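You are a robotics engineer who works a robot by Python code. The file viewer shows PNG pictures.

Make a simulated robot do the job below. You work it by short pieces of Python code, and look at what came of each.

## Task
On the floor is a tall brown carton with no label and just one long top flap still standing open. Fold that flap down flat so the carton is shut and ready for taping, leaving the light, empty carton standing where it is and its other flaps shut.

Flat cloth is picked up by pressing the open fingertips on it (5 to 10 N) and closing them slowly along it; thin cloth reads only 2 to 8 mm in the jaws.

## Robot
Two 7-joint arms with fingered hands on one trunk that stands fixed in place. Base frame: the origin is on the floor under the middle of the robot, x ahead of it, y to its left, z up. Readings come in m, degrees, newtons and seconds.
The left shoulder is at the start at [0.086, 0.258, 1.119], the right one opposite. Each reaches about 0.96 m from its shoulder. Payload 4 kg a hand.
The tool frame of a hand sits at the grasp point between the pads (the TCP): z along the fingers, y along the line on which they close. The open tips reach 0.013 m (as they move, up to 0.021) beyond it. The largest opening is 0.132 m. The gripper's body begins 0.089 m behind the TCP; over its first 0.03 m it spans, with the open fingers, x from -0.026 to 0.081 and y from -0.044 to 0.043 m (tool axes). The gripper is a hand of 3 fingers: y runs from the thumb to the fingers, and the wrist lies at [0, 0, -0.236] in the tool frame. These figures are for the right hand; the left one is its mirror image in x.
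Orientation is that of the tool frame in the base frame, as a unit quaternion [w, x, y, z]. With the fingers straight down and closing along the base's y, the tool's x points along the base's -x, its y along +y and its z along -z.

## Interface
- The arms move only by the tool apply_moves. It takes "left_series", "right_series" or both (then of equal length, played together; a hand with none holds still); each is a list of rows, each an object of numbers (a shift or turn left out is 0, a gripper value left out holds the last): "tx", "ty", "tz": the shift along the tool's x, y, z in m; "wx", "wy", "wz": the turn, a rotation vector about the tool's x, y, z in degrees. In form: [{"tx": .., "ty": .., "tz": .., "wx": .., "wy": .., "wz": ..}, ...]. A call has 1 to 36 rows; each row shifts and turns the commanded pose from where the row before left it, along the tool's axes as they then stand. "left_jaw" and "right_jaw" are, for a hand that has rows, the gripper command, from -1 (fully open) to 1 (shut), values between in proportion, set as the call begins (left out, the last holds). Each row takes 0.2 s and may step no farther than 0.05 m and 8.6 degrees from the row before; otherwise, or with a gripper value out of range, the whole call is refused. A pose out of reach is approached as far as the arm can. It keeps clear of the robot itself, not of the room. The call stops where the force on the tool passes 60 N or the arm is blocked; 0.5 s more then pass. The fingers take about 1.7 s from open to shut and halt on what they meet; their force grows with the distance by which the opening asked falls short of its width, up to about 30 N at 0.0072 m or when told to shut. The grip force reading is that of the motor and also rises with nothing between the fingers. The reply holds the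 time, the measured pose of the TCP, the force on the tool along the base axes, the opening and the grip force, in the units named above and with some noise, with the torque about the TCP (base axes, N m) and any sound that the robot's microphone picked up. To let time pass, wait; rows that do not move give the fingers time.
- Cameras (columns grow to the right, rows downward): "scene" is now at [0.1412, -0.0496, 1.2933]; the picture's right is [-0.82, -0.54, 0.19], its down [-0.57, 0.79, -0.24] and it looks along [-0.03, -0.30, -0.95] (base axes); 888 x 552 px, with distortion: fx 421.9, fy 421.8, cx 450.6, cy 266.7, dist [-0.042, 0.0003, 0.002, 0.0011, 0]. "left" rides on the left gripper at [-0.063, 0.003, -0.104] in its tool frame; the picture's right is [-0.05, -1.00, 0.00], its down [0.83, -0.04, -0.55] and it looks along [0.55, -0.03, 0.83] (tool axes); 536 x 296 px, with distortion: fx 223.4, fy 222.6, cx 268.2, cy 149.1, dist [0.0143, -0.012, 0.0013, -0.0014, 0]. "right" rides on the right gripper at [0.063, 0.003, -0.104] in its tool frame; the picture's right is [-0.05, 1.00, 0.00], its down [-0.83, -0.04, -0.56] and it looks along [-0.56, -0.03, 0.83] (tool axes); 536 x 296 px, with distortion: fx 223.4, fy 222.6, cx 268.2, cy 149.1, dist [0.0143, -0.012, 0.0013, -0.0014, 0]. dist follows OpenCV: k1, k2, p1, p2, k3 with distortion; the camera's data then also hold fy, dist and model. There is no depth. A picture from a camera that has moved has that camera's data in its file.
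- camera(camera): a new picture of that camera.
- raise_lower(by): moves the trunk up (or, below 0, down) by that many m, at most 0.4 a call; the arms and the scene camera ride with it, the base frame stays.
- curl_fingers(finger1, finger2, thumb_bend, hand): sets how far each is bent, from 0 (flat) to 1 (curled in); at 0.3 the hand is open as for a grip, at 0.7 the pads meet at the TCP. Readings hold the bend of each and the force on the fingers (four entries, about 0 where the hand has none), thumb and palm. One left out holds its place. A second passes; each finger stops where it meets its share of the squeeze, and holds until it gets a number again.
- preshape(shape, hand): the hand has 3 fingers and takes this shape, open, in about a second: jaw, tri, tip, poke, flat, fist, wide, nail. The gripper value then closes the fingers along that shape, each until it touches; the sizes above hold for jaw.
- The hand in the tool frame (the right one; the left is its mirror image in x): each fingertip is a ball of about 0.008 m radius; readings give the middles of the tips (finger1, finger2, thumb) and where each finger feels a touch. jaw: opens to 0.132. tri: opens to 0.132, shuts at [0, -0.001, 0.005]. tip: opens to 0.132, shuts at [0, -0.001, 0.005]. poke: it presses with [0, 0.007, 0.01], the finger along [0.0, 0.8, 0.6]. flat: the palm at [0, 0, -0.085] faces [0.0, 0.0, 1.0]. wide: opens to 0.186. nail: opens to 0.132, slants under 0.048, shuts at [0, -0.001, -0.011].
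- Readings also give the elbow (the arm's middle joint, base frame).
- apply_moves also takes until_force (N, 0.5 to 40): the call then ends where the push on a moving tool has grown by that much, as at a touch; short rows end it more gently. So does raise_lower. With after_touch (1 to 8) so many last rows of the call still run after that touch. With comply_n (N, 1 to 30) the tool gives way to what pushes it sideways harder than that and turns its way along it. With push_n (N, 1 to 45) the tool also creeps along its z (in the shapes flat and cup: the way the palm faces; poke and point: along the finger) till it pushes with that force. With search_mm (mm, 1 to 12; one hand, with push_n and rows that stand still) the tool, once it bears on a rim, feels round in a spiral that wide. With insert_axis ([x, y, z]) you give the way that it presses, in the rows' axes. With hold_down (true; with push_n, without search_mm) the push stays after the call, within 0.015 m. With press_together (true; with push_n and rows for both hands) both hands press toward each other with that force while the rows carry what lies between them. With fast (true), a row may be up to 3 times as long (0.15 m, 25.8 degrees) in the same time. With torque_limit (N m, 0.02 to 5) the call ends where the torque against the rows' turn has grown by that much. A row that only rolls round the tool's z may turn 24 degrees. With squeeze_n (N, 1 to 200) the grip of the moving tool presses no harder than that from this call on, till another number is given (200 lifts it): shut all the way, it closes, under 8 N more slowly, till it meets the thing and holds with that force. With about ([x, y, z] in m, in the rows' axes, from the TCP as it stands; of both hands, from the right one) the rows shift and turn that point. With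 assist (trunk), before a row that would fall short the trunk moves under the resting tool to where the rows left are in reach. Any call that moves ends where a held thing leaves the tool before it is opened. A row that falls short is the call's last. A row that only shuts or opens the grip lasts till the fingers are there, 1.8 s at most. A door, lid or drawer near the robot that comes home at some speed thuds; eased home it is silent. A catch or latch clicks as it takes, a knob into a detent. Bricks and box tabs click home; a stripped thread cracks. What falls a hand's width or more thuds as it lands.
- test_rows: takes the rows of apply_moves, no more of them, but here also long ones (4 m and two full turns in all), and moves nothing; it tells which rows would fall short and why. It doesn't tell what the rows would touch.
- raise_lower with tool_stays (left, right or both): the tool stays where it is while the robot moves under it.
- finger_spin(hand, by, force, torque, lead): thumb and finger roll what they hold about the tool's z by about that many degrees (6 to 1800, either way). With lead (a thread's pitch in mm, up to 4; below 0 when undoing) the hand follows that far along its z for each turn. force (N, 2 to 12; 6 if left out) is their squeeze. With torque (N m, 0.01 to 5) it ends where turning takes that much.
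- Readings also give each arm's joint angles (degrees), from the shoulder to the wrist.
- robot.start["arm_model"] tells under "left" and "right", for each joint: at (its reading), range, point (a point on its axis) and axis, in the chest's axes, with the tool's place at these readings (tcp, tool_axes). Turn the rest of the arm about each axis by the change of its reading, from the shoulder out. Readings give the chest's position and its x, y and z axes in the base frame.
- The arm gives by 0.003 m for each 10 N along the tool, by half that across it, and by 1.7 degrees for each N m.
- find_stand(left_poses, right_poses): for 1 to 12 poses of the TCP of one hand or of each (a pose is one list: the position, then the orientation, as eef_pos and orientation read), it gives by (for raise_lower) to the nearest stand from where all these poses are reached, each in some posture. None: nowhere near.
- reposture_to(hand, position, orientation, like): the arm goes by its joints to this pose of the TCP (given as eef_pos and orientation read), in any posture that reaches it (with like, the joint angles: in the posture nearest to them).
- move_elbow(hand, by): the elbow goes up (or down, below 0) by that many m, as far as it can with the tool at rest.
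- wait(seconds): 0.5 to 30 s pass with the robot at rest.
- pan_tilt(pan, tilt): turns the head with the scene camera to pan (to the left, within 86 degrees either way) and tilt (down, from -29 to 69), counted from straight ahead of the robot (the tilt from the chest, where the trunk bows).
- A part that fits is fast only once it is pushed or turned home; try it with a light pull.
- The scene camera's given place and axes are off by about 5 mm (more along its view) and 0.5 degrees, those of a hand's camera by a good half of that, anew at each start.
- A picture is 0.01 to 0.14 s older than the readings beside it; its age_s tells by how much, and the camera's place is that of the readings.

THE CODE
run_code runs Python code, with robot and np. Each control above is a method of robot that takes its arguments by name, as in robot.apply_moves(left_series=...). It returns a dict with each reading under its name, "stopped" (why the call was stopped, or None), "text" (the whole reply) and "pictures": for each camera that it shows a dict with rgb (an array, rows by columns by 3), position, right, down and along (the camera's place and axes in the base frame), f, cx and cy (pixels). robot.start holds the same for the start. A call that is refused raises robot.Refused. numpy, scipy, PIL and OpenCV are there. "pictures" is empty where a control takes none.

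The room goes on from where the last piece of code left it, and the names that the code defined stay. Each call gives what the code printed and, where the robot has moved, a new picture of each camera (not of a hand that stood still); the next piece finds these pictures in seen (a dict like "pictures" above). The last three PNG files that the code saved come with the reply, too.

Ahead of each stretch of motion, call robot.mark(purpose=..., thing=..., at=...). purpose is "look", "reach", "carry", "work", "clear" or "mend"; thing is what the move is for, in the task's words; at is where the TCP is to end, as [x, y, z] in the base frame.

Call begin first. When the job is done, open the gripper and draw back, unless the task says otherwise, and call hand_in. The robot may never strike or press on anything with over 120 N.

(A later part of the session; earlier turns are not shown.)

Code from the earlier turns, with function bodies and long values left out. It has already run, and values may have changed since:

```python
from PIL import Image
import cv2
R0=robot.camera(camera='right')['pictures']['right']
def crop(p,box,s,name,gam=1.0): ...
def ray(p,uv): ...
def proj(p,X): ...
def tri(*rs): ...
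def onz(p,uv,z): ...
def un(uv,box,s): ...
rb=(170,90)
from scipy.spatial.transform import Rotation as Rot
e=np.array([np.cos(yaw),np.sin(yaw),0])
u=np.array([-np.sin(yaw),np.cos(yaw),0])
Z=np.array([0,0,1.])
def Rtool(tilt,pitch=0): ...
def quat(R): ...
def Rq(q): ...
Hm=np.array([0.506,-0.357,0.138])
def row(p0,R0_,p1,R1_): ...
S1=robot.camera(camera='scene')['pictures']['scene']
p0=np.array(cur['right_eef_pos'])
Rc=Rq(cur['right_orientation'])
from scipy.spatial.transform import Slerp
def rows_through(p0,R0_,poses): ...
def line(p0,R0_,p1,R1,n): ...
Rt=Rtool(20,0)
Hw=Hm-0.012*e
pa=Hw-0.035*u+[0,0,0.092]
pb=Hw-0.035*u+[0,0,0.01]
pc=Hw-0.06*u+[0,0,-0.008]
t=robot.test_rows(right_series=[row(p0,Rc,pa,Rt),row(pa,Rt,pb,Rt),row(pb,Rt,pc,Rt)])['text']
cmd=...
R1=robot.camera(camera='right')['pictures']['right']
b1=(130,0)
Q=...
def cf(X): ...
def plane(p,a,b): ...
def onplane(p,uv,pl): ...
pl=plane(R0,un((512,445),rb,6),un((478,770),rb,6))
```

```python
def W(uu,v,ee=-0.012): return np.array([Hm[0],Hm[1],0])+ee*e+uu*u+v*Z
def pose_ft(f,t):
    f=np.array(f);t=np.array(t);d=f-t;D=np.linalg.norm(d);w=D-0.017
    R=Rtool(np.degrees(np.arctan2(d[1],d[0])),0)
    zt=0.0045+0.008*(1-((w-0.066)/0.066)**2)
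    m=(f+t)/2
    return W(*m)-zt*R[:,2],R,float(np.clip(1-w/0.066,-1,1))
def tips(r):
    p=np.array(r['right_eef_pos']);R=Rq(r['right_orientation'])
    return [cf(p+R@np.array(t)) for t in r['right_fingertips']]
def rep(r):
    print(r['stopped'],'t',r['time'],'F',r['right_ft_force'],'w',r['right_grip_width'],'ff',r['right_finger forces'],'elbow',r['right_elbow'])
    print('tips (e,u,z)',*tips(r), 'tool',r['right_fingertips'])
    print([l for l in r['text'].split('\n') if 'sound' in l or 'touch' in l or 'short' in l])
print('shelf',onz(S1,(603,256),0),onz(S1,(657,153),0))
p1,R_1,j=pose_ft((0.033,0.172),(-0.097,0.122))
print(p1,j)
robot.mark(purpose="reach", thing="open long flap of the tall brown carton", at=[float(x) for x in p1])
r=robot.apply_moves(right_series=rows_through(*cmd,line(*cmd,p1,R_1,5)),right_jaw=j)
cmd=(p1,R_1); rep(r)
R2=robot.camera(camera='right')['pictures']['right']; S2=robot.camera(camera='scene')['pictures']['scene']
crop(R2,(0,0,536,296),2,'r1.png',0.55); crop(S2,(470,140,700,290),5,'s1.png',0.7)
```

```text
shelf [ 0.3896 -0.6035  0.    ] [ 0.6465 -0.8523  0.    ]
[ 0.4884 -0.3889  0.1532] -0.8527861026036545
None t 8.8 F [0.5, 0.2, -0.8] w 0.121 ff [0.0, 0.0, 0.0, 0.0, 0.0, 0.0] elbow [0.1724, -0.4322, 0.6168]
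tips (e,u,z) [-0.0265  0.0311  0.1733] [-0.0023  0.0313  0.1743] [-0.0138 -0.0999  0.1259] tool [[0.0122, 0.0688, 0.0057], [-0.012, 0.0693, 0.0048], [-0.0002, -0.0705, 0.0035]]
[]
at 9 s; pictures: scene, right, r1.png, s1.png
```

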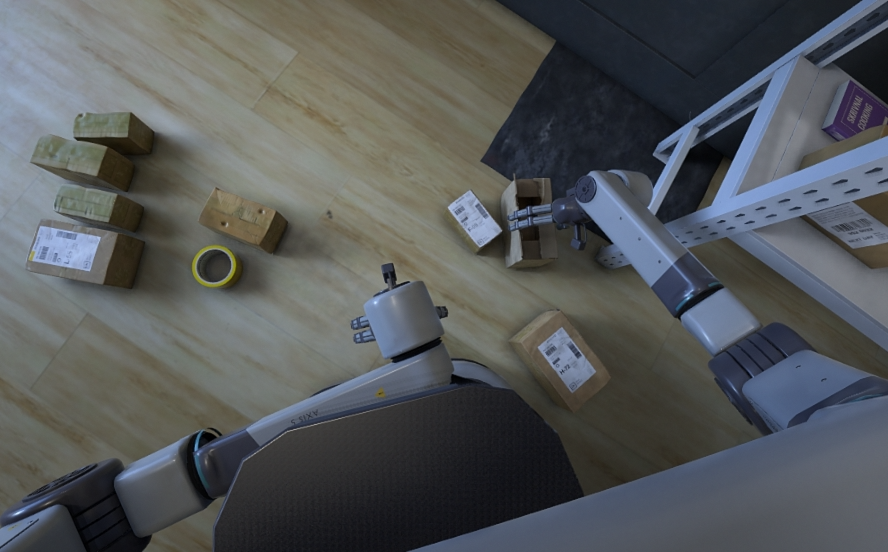

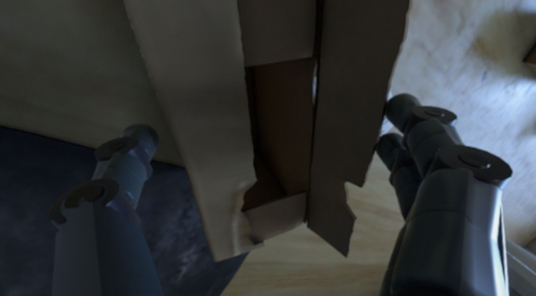

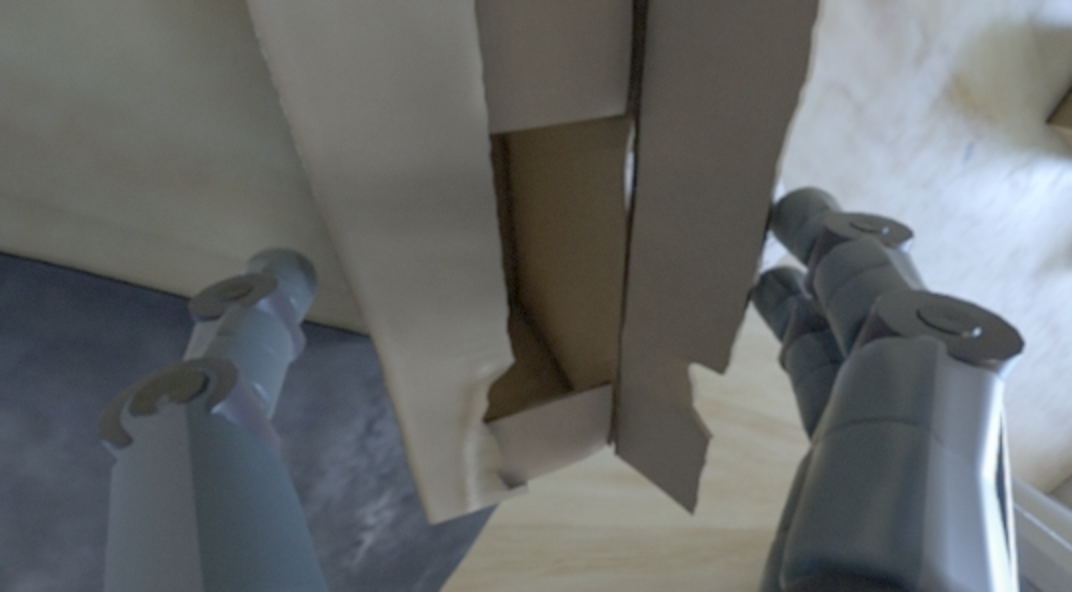

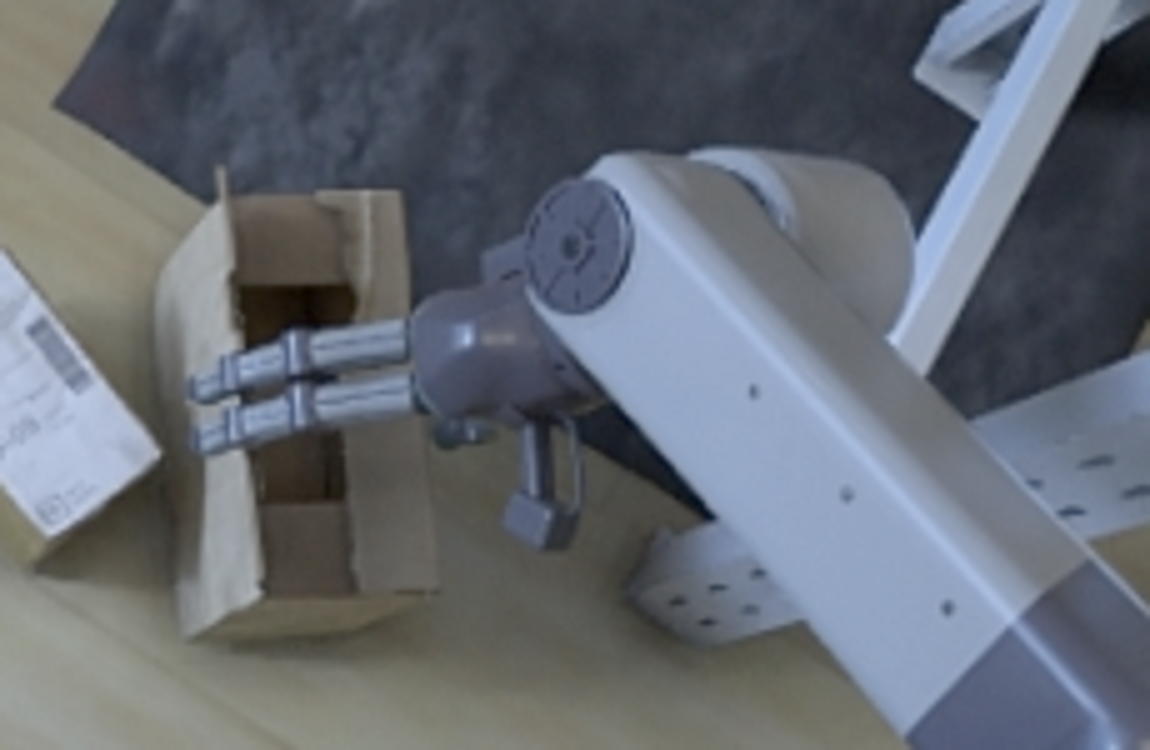

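```python
for k,(a,b) in {'B':((372,990),(431,523)),'Gf':((557,942),(527,489)),'H':((725,868),(614,445)),'E':((855,966),(695,513)),'notch':((511,655),(514,362)),'fnotch':((860,658),(724,373)),'sfn':((682,205),(627,114))}.items():
    X,res=tri(ray(R1,un(a,b1,5)),ray(R2,un(b,(0,0),2)));print(k,cf(X),round(res[0],4))
def pose_ft(f,t):
    f=np.array(f);t=np.array(t);d=f-t;D=np.linalg.norm(d);w=D-0.0175
    R=Rtool(np.degrees(np.arctan2(d[1],d[0])),0)
    return W(*((f+t)/2))-0.0045*R[:,2]+0.0012*u,R,float(np.clip(1-w/0.066,-1,1))
ref={k:onz(R2,un(uv,(0,0),2),0.138) for k,uv in dict(B=(431,523),Gf=(527,489),notch=(514,362),H=(614,445),w=(290,120),s=(493,134)).items()}
def look():
    Rn=robot.camera(camera='right')['pictures']['right']; Sn=robot.camera(camera='scene')['pictures']['scene']
    im=cv2.resize((255*(Rn['rgb']/255.)**0.55).astype(np.uint8),None,fx=2,fy=2,interpolation=cv2.INTER_CUBIC)
    for X in ref.values():
        q=proj(Rn,X)[0]*2+.5; cv2.circle(im,(int(q[0]),int(q[1])),3,(255,0,0),-1)
    Image.fromarray(im).save('r1.png'); crop(Sn,(470,140,700,290),5,'s1.png',0.7)
    return Rn,Sn
def step(f,t,n=2,**kw):
    global cmd,r
    p1,R_1,j=pose_ft(f,t)
    r=robot.apply_moves(right_series=rows_through(*cmd,line(*cmd,p1,R_1,n)),right_jaw=j,**kw)
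    cmd=(p1,R_1); rep(r)
robot.mark(purpose="work", thing="open long flap of the tall brown carton", at=[float(x) for x in pose_ft((-0.031,0.149),(-0.097,0.122))[0]])
step((0.012,0.174),(-0.098,0.126),1)
R3,S3=look()
```

```text
B [ 0.0943 -0.0824  0.144 ] 0.0002
Gf [ 0.0955 -0.0421  0.1441] 0.0001
H [ 0.0876 -0.0014  0.1441] 0.0003
E [0.0893 0.0123 0.1822] 0.0002
notch [ 0.0194 -0.0432  0.1496] 0.0002
fnotch [0.0171 0.0109 0.1814] 0.0004
sfn [-0.0501 -0.0038  0.1437] 0.0008
None t 9.5 F [0.1, -0.2, -0.1] w 0.1096 ff [0.1, 0.2, 0.1, 0.0, 0.1, 0.0] elbow [0.1792, -0.433, 0.6176]
tips (e,u,z) [-0.0249  0.0128  0.1754] [-0.0007  0.0134  0.1753] [-0.0115 -0.1015  0.1261] tool [[0.0121, 0.0606, 0.0051], [-0.0121, 0.0611, 0.0054], [-0.0009, -0.0639, 0.005]]
[]
at 10 s; pictures: scene, right, r1.png, s1.png
```

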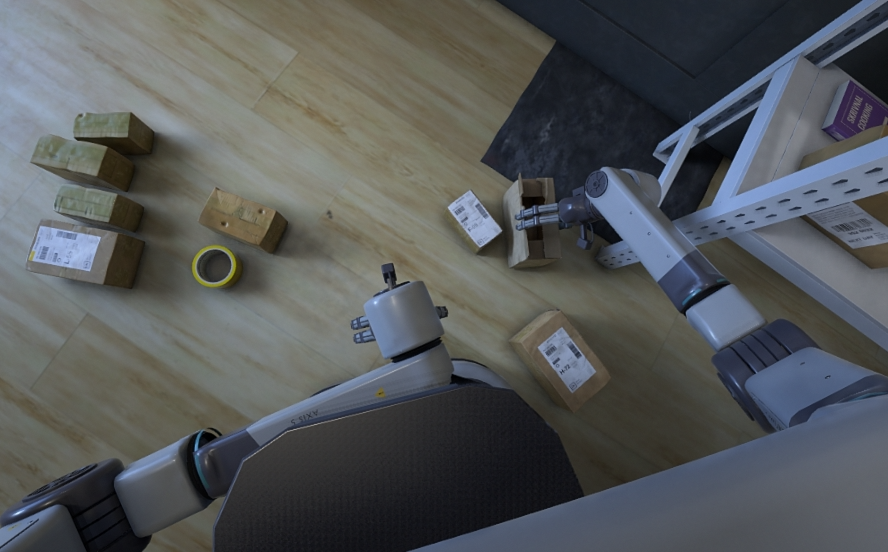

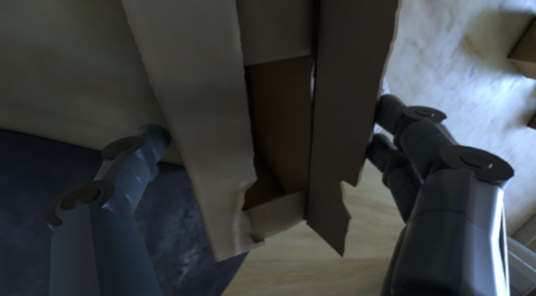

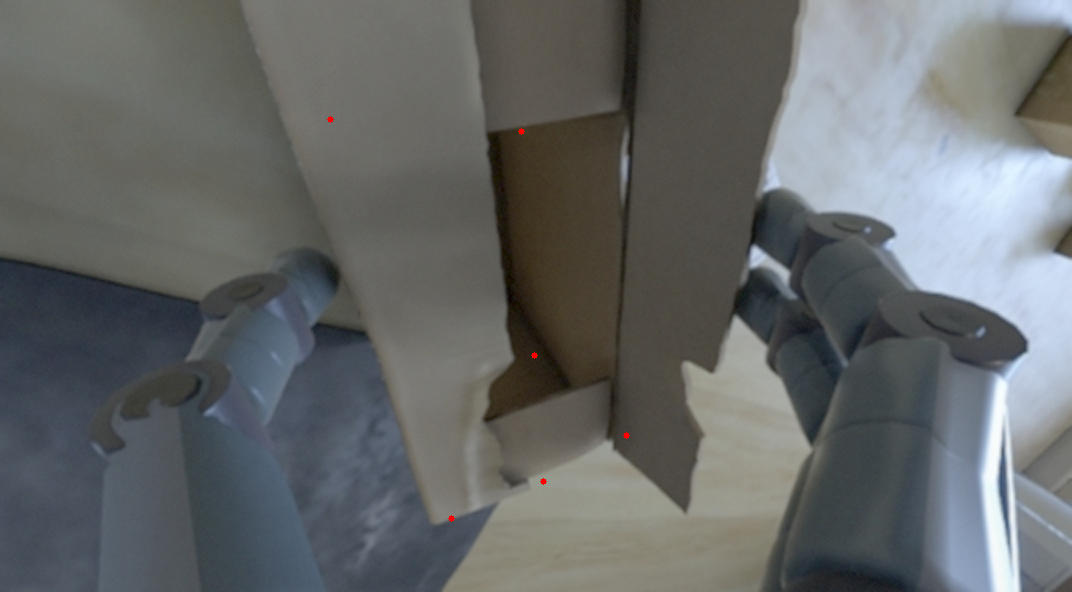

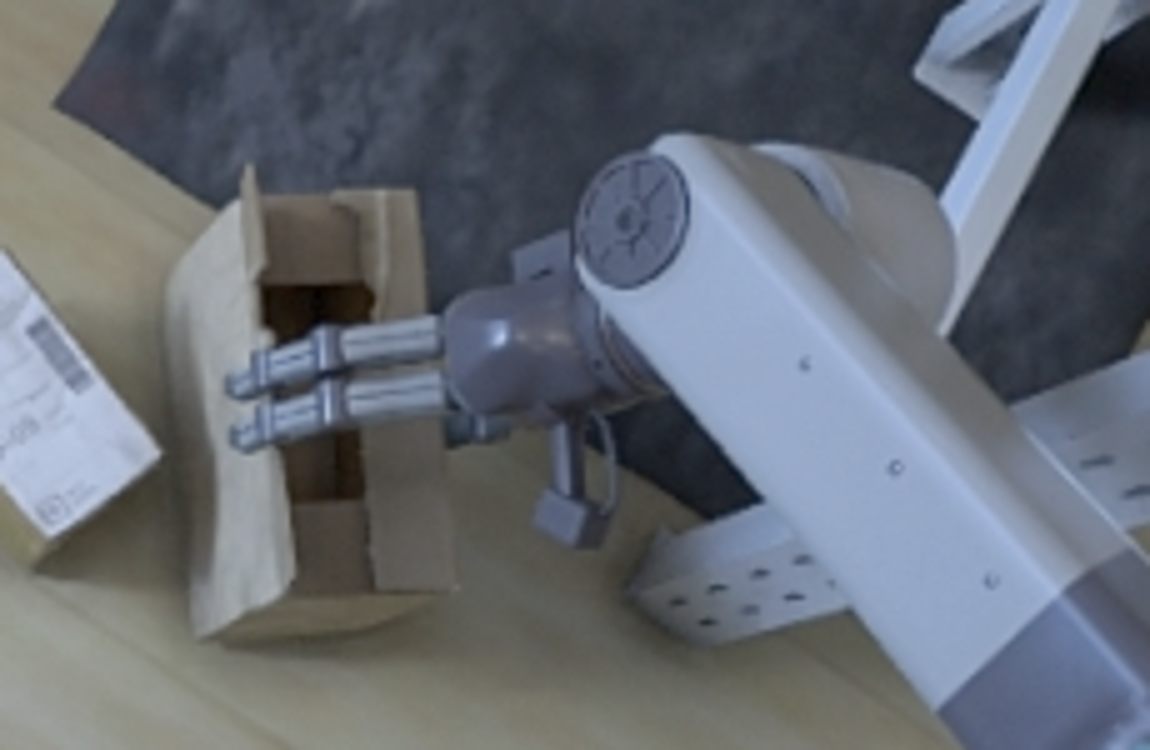

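```python
c=robot.camera(camera='right'); print(c['text']); print(r['text'])
R3=c['pictures']['right']
for k,(uv,uv2,z) in {'B':((431,523),(432,522),0.141),'H':((614,445),(611,442),0.141),'E':((695,513),(688,512),0.18),'fnotch':((724,373),(715,372),0.18),'sfn':((627,114),(621,111),0.141)}.items():
    print(k,cf(onz(R2,un(uv,(0,0),2),z)),cf(onz(R3,un(uv2,(0,0),2),z)))
```

```text
taken
time: 9.5
left_eef_pos: [0.3369, -0.0398, 0.3171]
left_orientation: [-0.001, -0.001, 1.0, 0.001]
left_ft_force: [0.2, 0.3, -1.0]
left_ft_torque: [-0.04, 0.0, 0.0]
left_grip_width: 0.1318
left_grasp_force: 0.2
left_shape: jaw
left_bend: [0.3, 0.3, 0.3]
left_finger forces: [0.0, 0.0, 0.0, 0.0, 0.1, 0.1]
left_fingertips: [[-0.0119, 0.0738, 0.0051], [0.0117, 0.0735, 0.0047], [0.0001, -0.0744, 0.0037]]
left_joint angles: [33.8, 15.0, -79.2, 105.9, 5.7, -91.6, 169.8]
left_elbow: [0.2021, 0.3166, 0.5734]
right_eef_pos: [0.4861, -0.3991, 0.156]
right_orientation: [0.016, 0.08, 0.976, 0.202]
right_ft_force: [0.1, -0.2, -0.1]
right_ft_torque: [-0.02, 0.03, -0.01]
right_grip_width: 0.1096
right_grasp_force: 0.0
right_shape: jaw
right_bend: [0.38, 0.38, 0.35]
right_finger forces: [0.1, 0.2, 0.1, 0.0, 0.1, 0.0]
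right_fingertips: [[0.0121, 0.0606, 0.0051], [-0.0121, 0.0611, 0.0054], [-0.0009, -0.0639, 0.005]]
right_joint angles: [24.7, 33.0, -17.6, 70.8, 62.4, -55.8, -91.9]
right_elbow: [0.1792, -0.433, 0.6176]
right joints allow a turn about the tool's z of: [310.0, -80.0]
trunk travel left (down, up): [-0.001, 0.461]
chest position: [0.1456, -0.0006, 0.929]
chest axes: [[0.8577, 0.0008, -0.5141], [0.0, 1.0, 0.0014], [0.5141, -0.0012, 0.8577]]
head pan, tilt: [-14.9, 51.9]
B [ 0.099  -0.0825  0.141 ] [ 0.0963 -0.0907  0.141 ]
H [0.0921 0.0008 0.141 ] [ 0.0923 -0.0081  0.141 ]
E [0.0941 0.015  0.18  ] [0.0973 0.0041 0.18  ]
fnotch [0.0191 0.0122 0.18  ] [0.0205 0.0013 0.18  ]
sfn [-0.0487 -0.0025  0.141 ] [-0.0496 -0.0117  0.141 ]
at 11 s; pictures: none, as the robot has not moved
```

```python
R3,S3=look()
print(R3['position'],R3['age_s'])
a=Image.fromarray((255*(S2['rgb']/255.)**.7).astype(np.uint8)).crop((490,170,580,280)).resize((720,880),Image.BICUBIC)
b=Image.fromarray((255*(S3['rgb']/255.)**.7).astype(np.uint8)).crop((490,170,580,280)).resize((720,880),Image.BICUBIC)
im=Image.new('RGB',(1440,880));im.paste(a,(0,0));im.paste(b,(720,0));im.save('s1.png')
```

```text
[ 0.4173 -0.4268  0.2528] 0.026
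at 11 s; pictures: r1.png, s1.png
```

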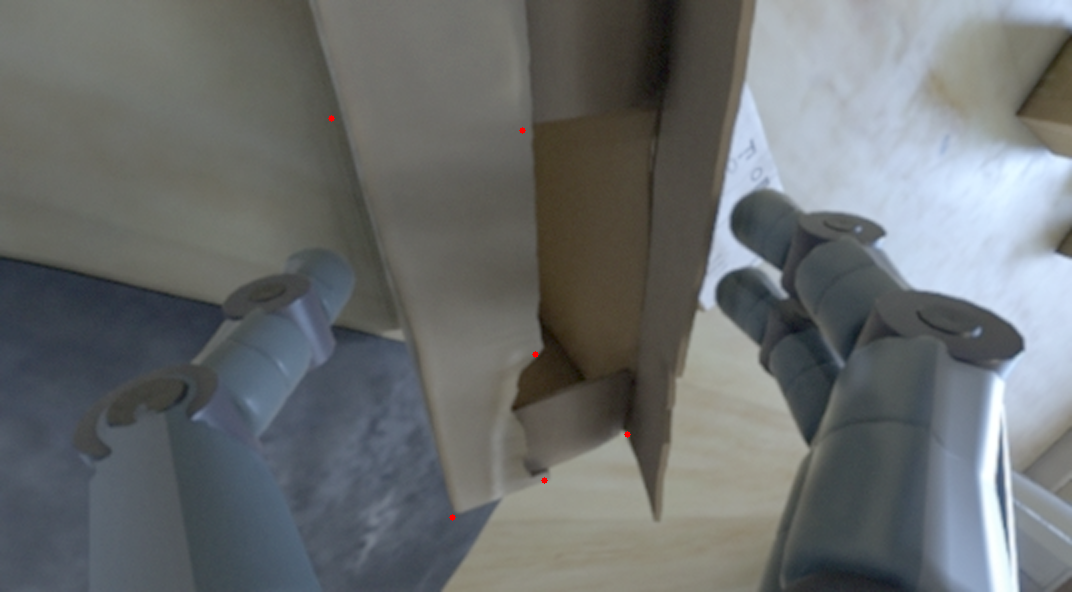

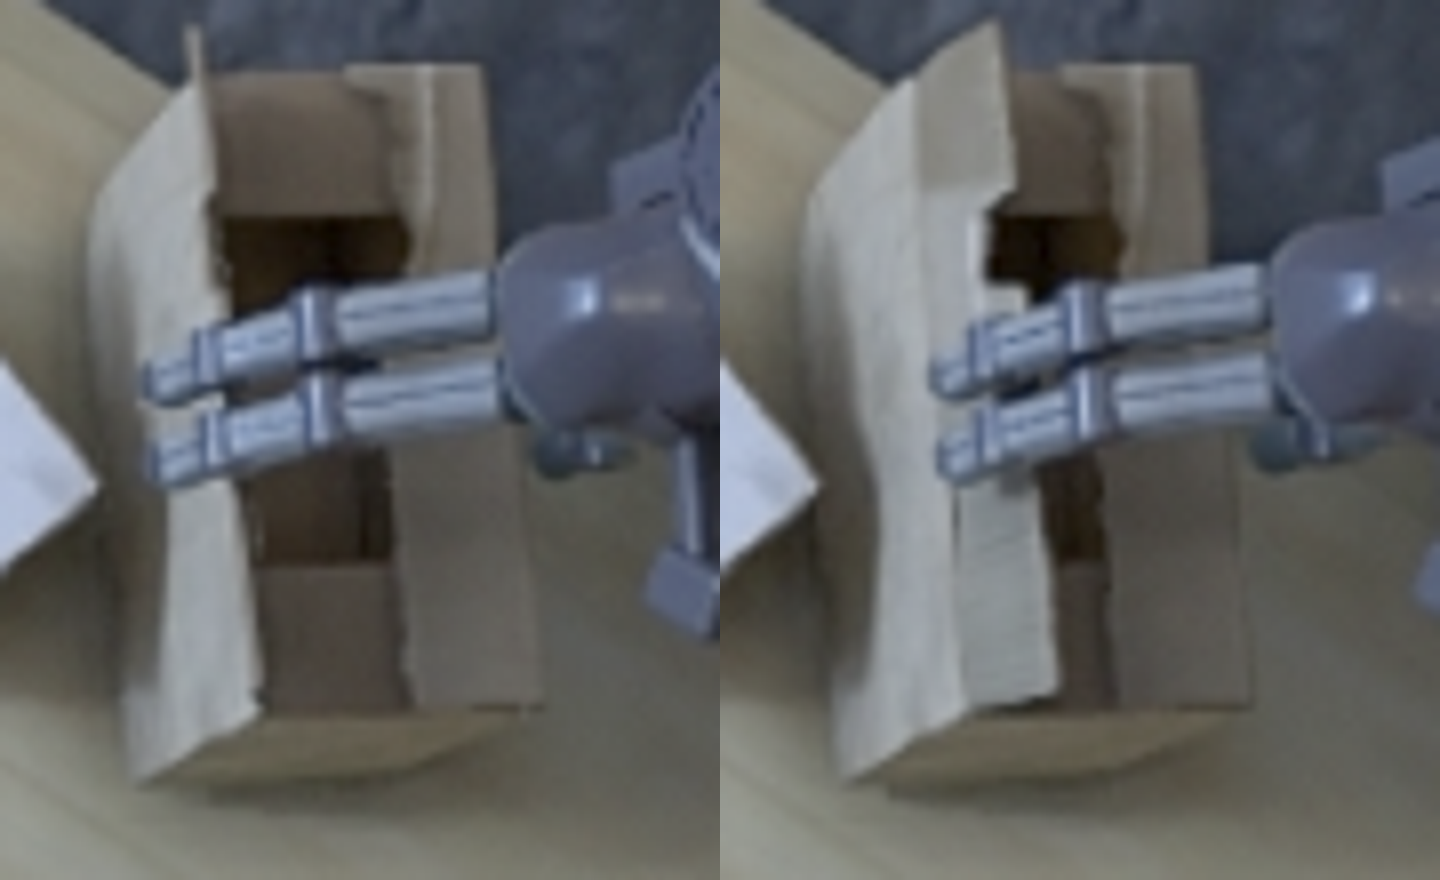

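```python
for k,(uv,uv2,z) in {'B':((431,523),(456,513),0.141),'H':((614,445),(628,431),0.141),'E':((695,513),(660,521),0.18),'fnotch':((724,373),(682,376),0.18),'sfn':((627,114),(657,107),0.141),'wall':((290,120),(341,120),0.141),'edge':((800,90),(742,90),0.18)}.items():
    print(k,cf(onz(R2,un(uv,(0,0),2),z)),cf(onz(R3,un(uv2,(0,0),2),z)))
for nm,uv in (('thumb',(320,283)),('f1',(762,221)),('f2',(742,293))):
    print(nm,cf(onz(R3,un(uv,(0,0),2),0.127 if nm=='thumb' else 0.175)))
```

```text
B [ 0.099  -0.0825  0.141 ] [ 0.097  -0.0809  0.141 ]
H [0.0921 0.0008 0.141 ] [0.0894 0.0007 0.141 ]
E [0.0941 0.015  0.18  ] [ 0.0936 -0.0098  0.18  ]
fnotch [0.0191 0.0122 0.18  ] [ 0.0168 -0.0115  0.18  ]
sfn [-0.0487 -0.0025  0.141 ] [-0.0492  0.0002  0.141 ]
wall [-0.0569 -0.0844  0.141 ] [-0.0563 -0.083   0.141 ]
edge [-0.0579  0.0139  0.18  ] [-0.0592 -0.009   0.18  ]
thumb [-0.0118 -0.1004  0.127 ]
f1 [-0.0248  0.0115  0.175 ]
f2 [-0.0024  0.0107  0.175 ]
at 11 s; pictures: none, as the robot has not moved
```

```python
A_=np.array([0.3896,-0.6035]);B_=np.array([0.6465,-0.8523])
def dsh(X):
    t=np.clip((X[:2]-A_)@(B_-A_)/np.sum((B_-A_)**2),0,1);return np.linalg.norm(X[:2]-A_-t*(B_-A_))
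ds=[dsh(onz(S3,uv,z)) for uv in ((661,190),(658,207),(655,177)) for z in (0.33,0.37)]
print(np.round(ds,3))
if min(ds)>0.05:
    step((-0.0205,0.166),(-0.0945,0.131),4)
    R4,S4=look()
```

```text
[0.077 0.094 0.067 0.086 0.1   0.115]
None t 11.9 F [-0.4, 0.1, -0.1] w 0.0578 ff [0.0, 0.1, 0.0, 0.1, 0.1, 0.0] elbow [0.1813, -0.4372, 0.6203]
tips (e,u,z) [-0.0262 -0.0245  0.1642] [-0.0023 -0.0243  0.1649] [-0.0141 -0.0932  0.1337] tool [[0.0121, 0.0357, 0.0051], [-0.0118, 0.0361, 0.0044], [0.0004, -0.0395, 0.0035]]
[]
at 12 s; pictures: scene, right, r1.png, s1.png
```

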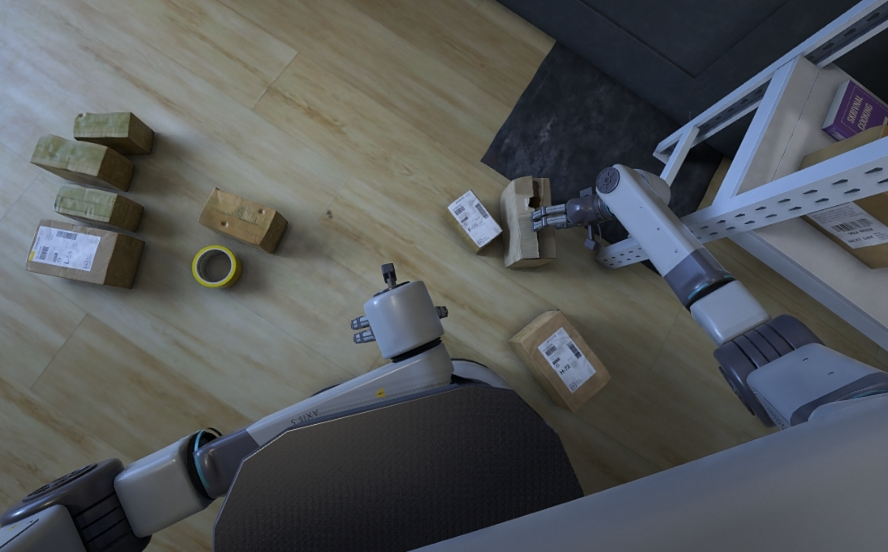

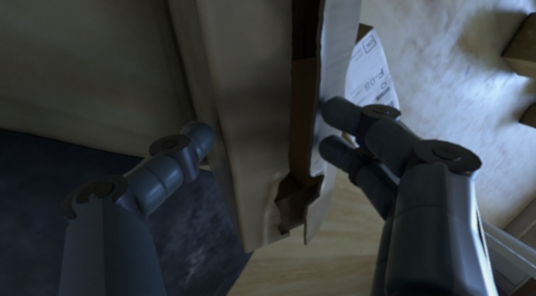

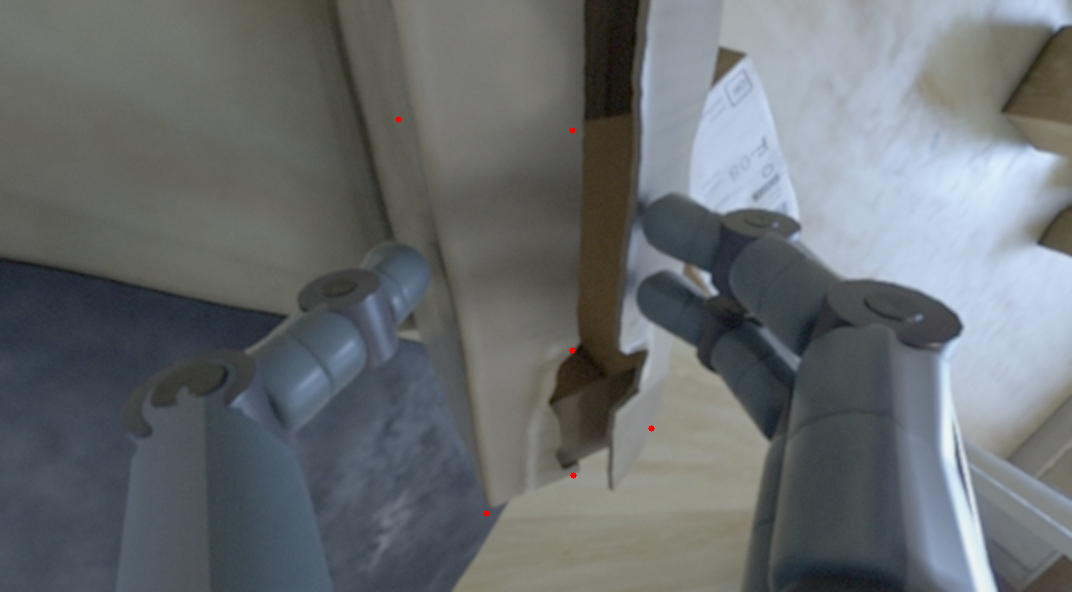

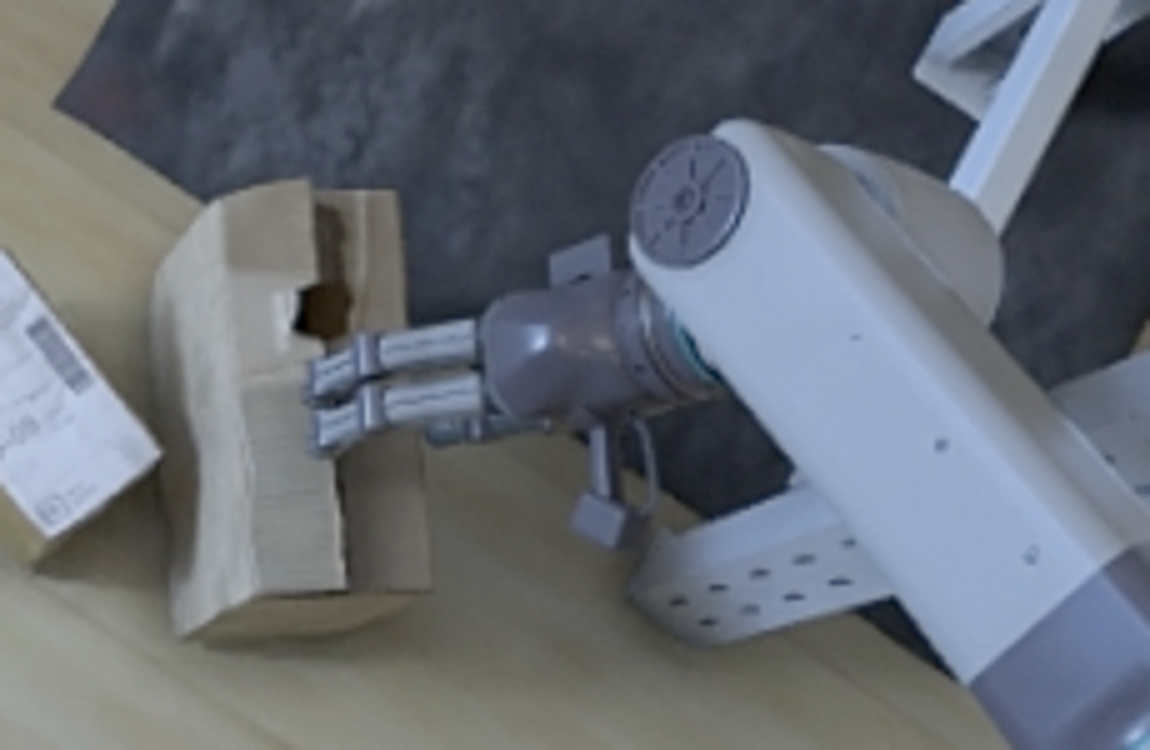

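```python
R4,S4=look()
for k,(uv,z) in {'B':((494,507),0.141),'wall':((418,120),0.141),'shut edge':((584,120),0.143),'E':((612,488),0.16),'edge':((640,120),0.16)}.items():
    print(k,cf(onz(R4,un(uv,(0,0),2),z)))
print('E tri',tri(ray(R4,un((612,488),(0,0),2)),ray(S4,un((307,179),(470,140),5))))
for nm,Sx,uvs in (('S2',S2,((437,592),(402,190),(190,638))),('S4',S4,((429,591),(395,191),(183,638)))):
    print(nm,[cf(onz(Sx,un(uv,(470,140),5),z)) for uv,z in zip(uvs,(0.138,0.138,0))])
```

```text
B [ 0.0966 -0.0795  0.141 ]
wall [-0.0565 -0.0809  0.141 ]
shut edge [-0.0513 -0.039   0.143 ]
E [ 0.0888 -0.0346  0.16  ]
edge [-0.0535 -0.0341  0.16  ]
E tri (array([ 0.6011, -0.4008,  0.1516]), [0.002559808750212357, 0.0025598087502123877])
S2 [array([-0.0945, -0.0749,  0.138 ]), array([ 0.0985, -0.0763,  0.138 ]), array([-0.0938,  0.0048,  0.    ])]
S4 [array([-0.0939, -0.0711,  0.138 ]), array([ 0.0981, -0.0728,  0.138 ]), array([-0.0937,  0.0086,  0.    ])]
at 12 s; pictures: r1.png, s1.png
```

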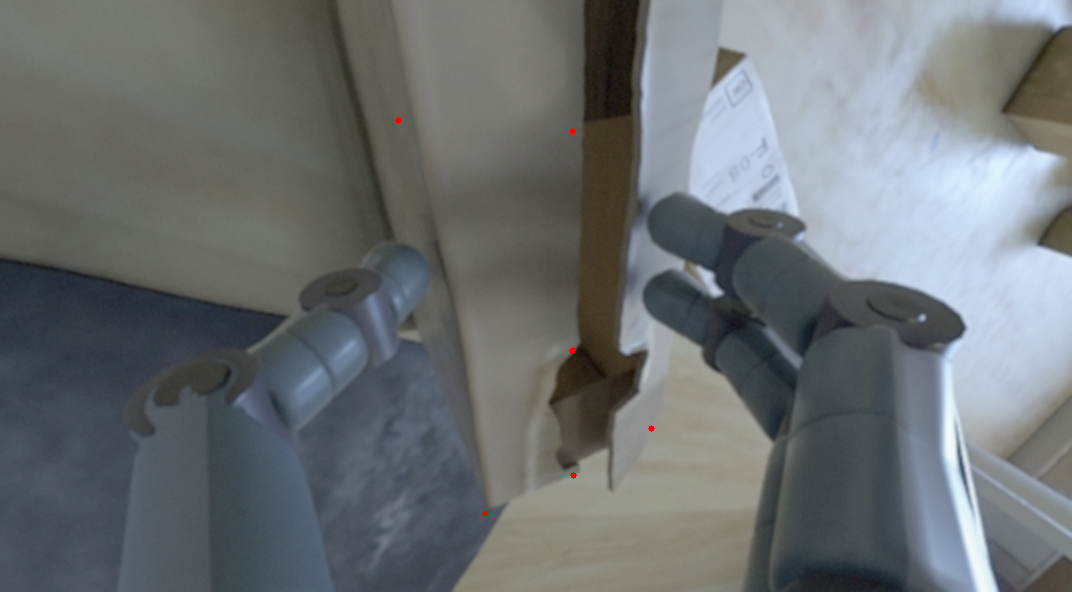

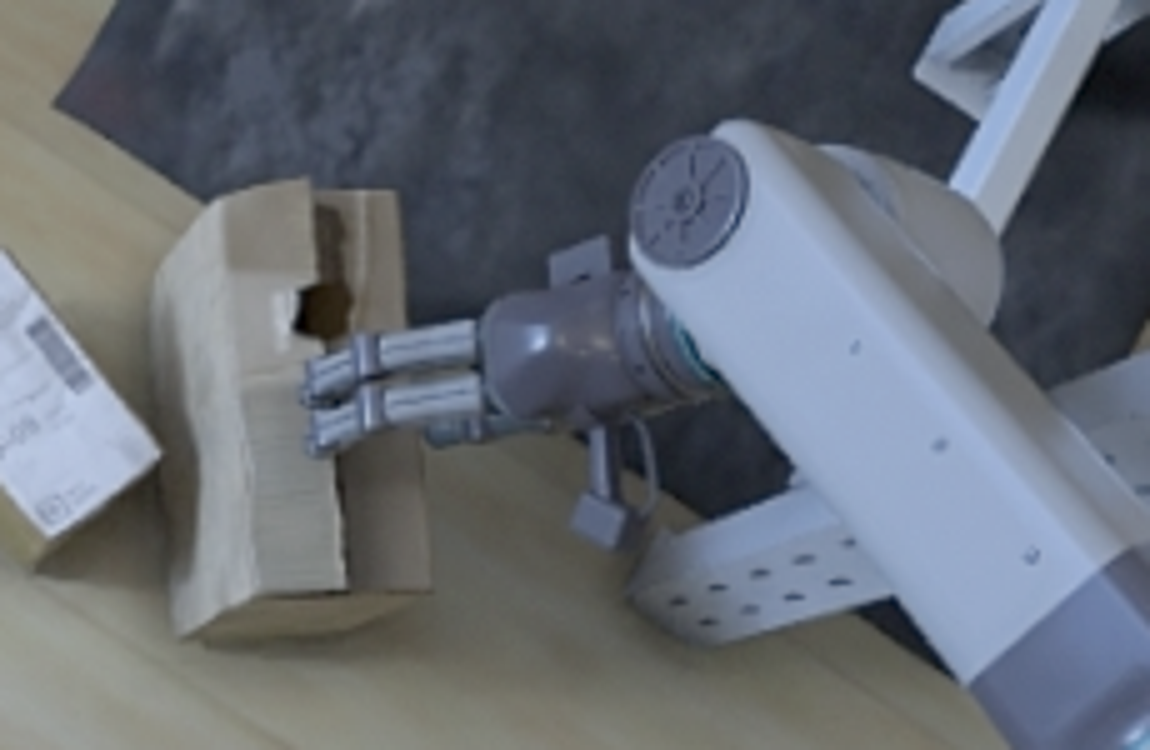

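```python
pc,Rc=cmd
offs=[(-0.002,-0.004),(-0.0035,-0.008),(-0.0045,-0.011)]+[(-0.005,-0.011-0.0012*i) for i in range(1,9)]
poses=[(pc+a*u+b*Z,Rc) for a,b in offs]
r=robot.apply_moves(right_series=rows_through(pc,Rc,poses),until_force=1.5)
rep(r); print(r['text'][:300])
R5,S5=look()
```

```text
stopped in row 11 (right hand): the force on the tool changed by as much as was asked; the commanded pose now lies on the row's line, as far along as the tool got t 14.8 F [0.2, -0.2, 0.4] w 0.064 ff [0.2, 0.1, 0.1, 0.0, 0.1, 0.0] elbow [0.1986, -0.4282, 0.6169]
tips (e,u,z) [-0.025  -0.0245  0.1471] [-0.0003 -0.0249  0.1473] [-0.0131 -0.0982  0.114 ] tool [[0.012, 0.0403, 0.0052], [-0.0127, 0.0399, 0.0048], [0.0005, -0.0405, 0.0037]]
[]
time: 14.8
left_eef_pos: [0.3369, -0.0398, 0.317]
left_orientation: [-0.001, -0.001, 1.0, 0.001]
left_ft_force: [0.0, 0.4, -0.2]
left_ft_torque: [-0.03, 0.01, 0.0]
left_grip_width: 0.1318
left_grasp_force: 0.0
left_shape: jaw
left_bend: [0.3, 0.3, 0.3]
left_finger forces: [0.0, 0.1, 0.0, 0.0, 0.0, 0
at 15 s; pictures: scene, right, r1.png, s1.png
```

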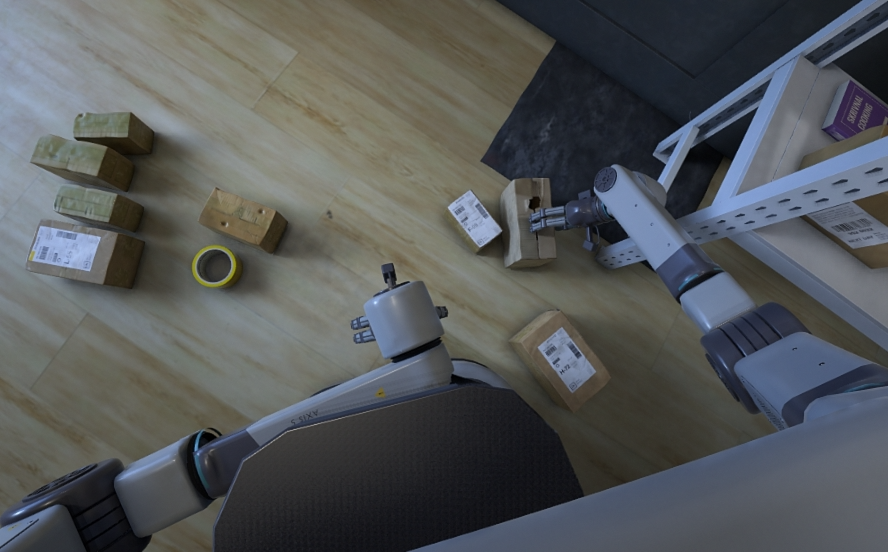

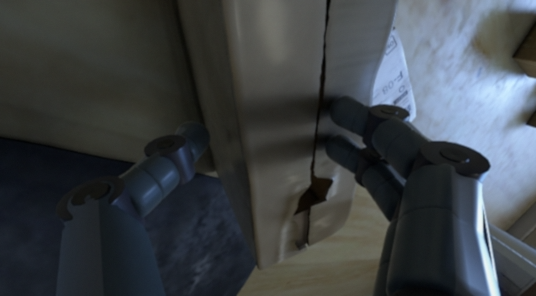

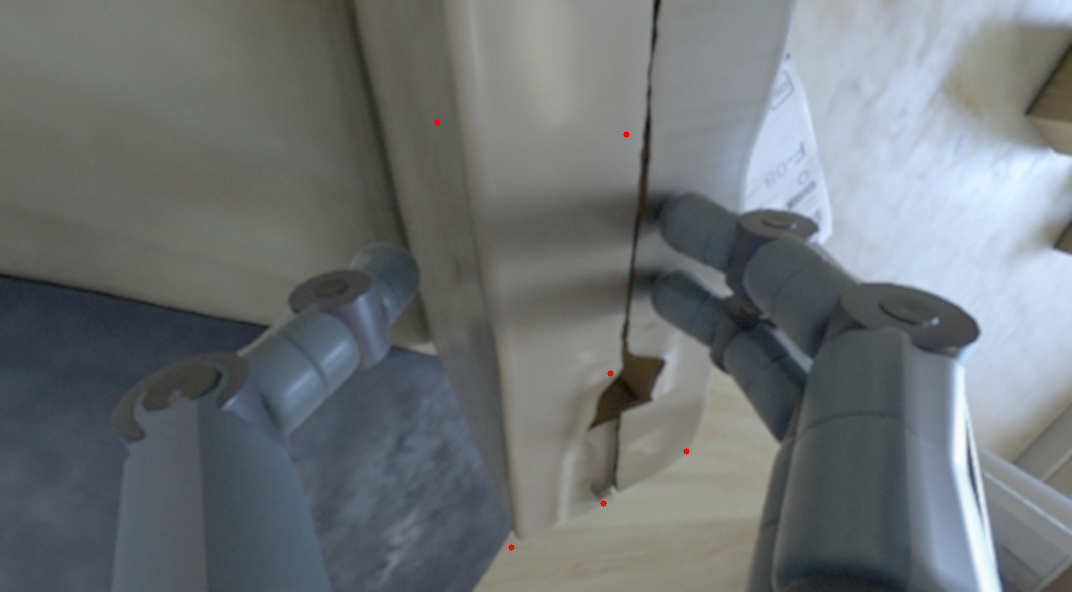

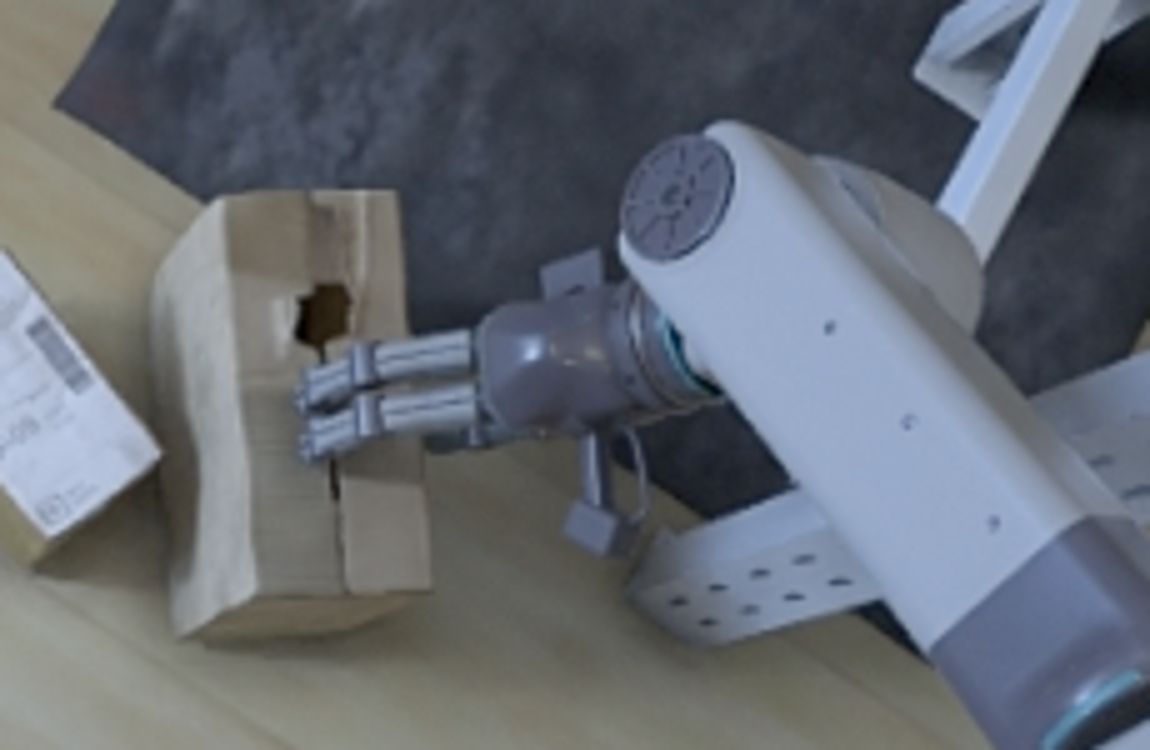

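```python
pc=np.array(r['right_eef_pos']);Rc=Rq(r['right_orientation'])
pe=np.array([0.37,-0.365,0.27]);Re=Rtool(5,0)
pm=pc+0.055*Z
poses=[(pc+0.008*Z,Rc),(pc+0.028*Z,Rc),(pm,Rc)]
sl=Slerp([0,1],Rot.from_matrix([Rc,Re])); ctrl=pm+0.055*Z
for s in (0.22,0.45,0.67,0.86,1.0):
    poses.append(((1-s)**2*pm+2*s*(1-s)*ctrl+s*s*pe,sl(s).as_matrix()))
robot.mark(purpose="clear", thing="tall brown carton", at=[float(x) for x in pe])
r=robot.apply_moves(right_series=rows_through(pc,Rc,poses),right_jaw=-1)
rep(r)
R6=robot.camera(camera='right')['pictures']['right']; S6=robot.camera(camera='scene')['pictures']['scene']
crop(R6,(150,40,390,280),4,'r1.png',0.55); crop(S6,(470,165,580,280),8,'s1.png',0.7)
```

```text
None t 16.9 F [0.1, 0.1, -0.3] w 0.1309 ff [0.1, 0.1, 0.1, 0.0, 0.1, 0.1] elbow [0.0343, -0.4776, 0.6891]
tips (e,u,z) [-0.1477  0.041   0.2738] [-0.1238  0.0408  0.2736] [-0.1362 -0.108   0.2614] tool [[0.0124, 0.074, 0.0049], [-0.0115, 0.0739, 0.0052], [0.0002, -0.0755, 0.0047]]
[]
at 17 s; pictures: scene, right, r1.png, s1.png
```

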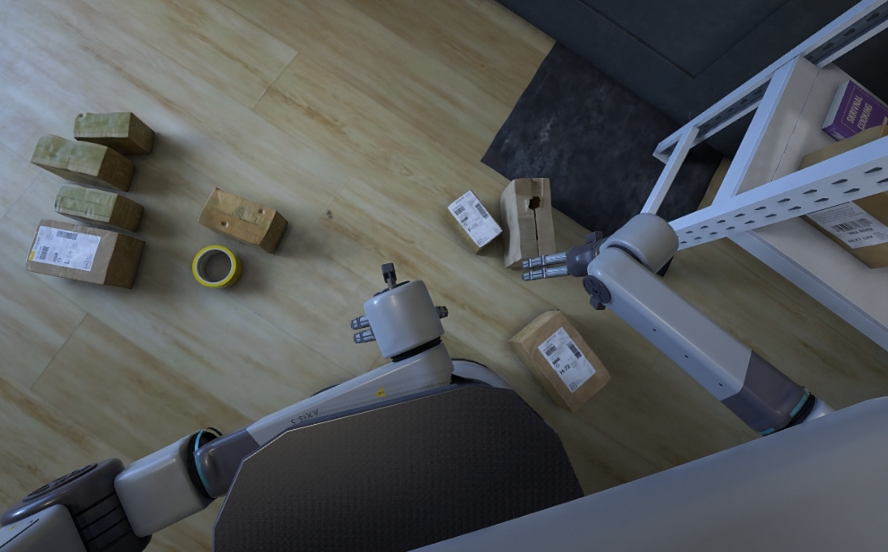

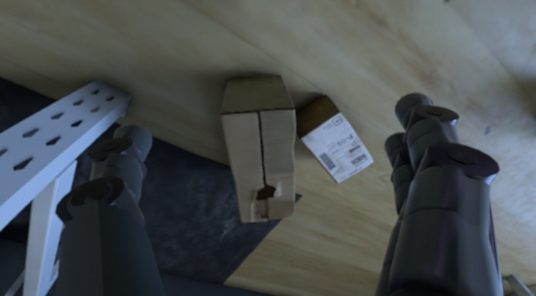

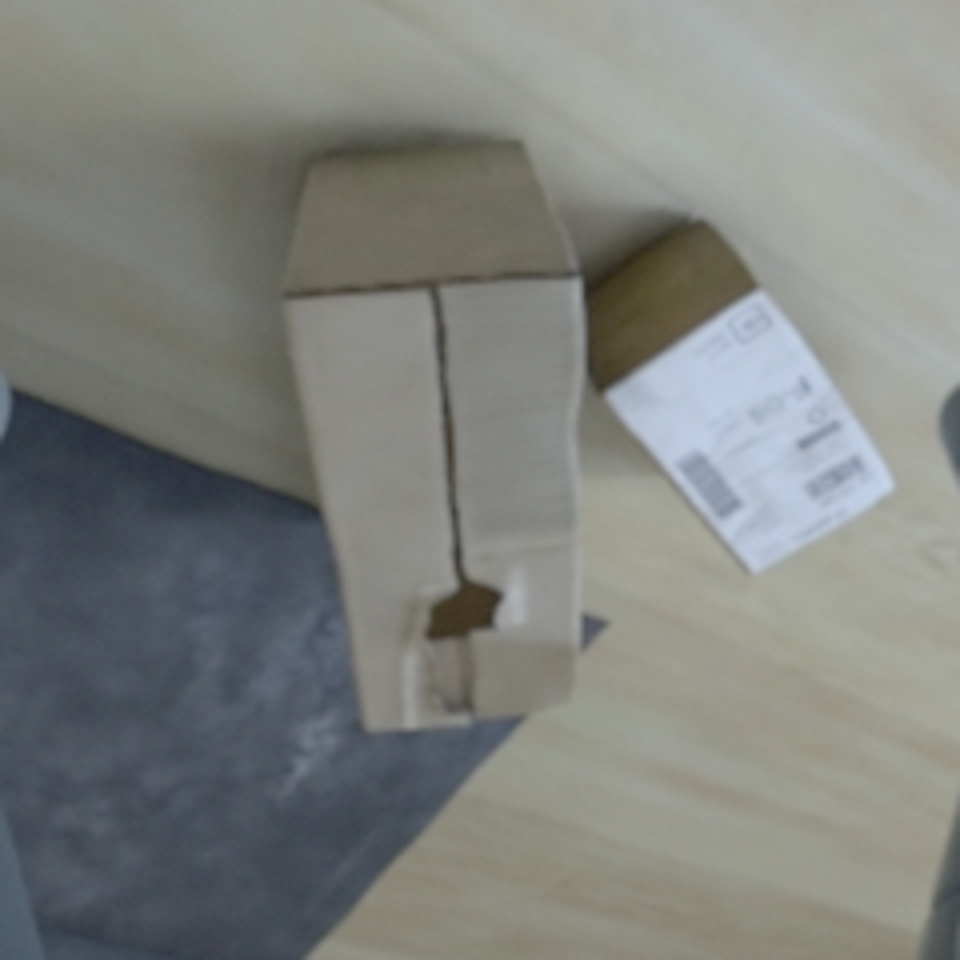

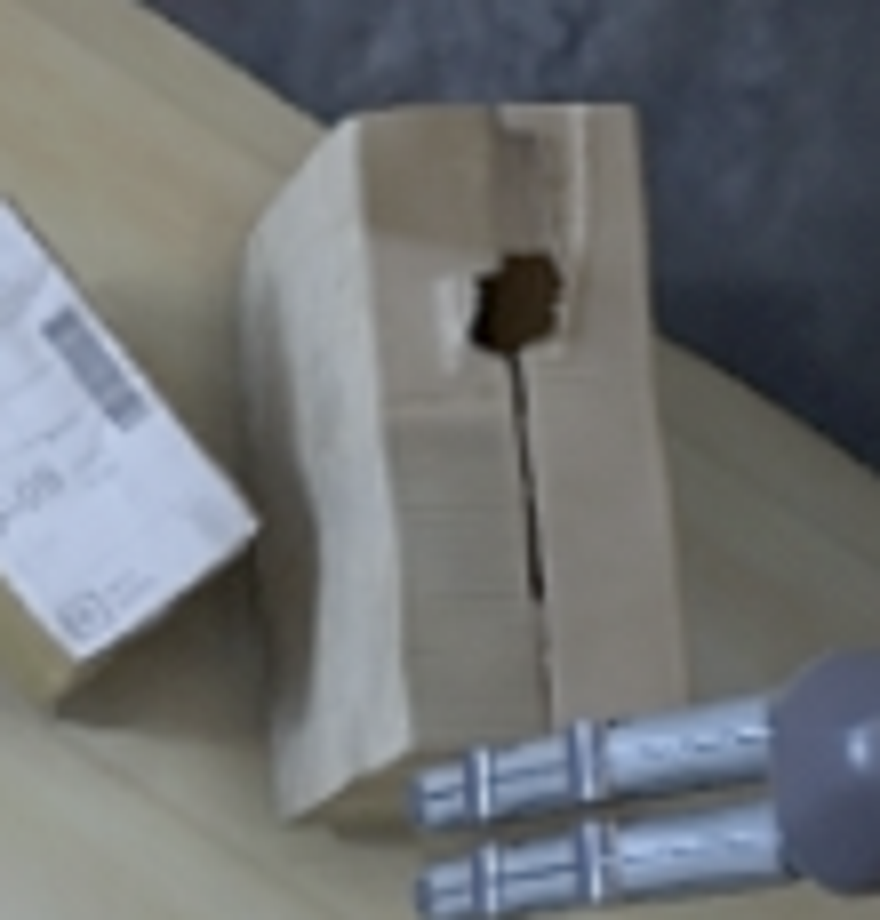

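```python
robot.wait(seconds=3)
R7=robot.camera(camera='right')['pictures']['right']
crop(R7,(150,40,390,280),4,'r1.png',0.55)
a,b=[cv2.cvtColor(p['rgb'][70:230,215:305],cv2.COLOR_RGB2GRAY).astype(np.float32) for p in (R6,R7)]
print(cv2.phaseCorrelate(a,b),np.abs(a-b).mean())
```

```text
((0.17301161501936235, 0.8546919339199803), 0.9685243880748748) 3.365625
at 20 s; pictures: scene, r1.png
```

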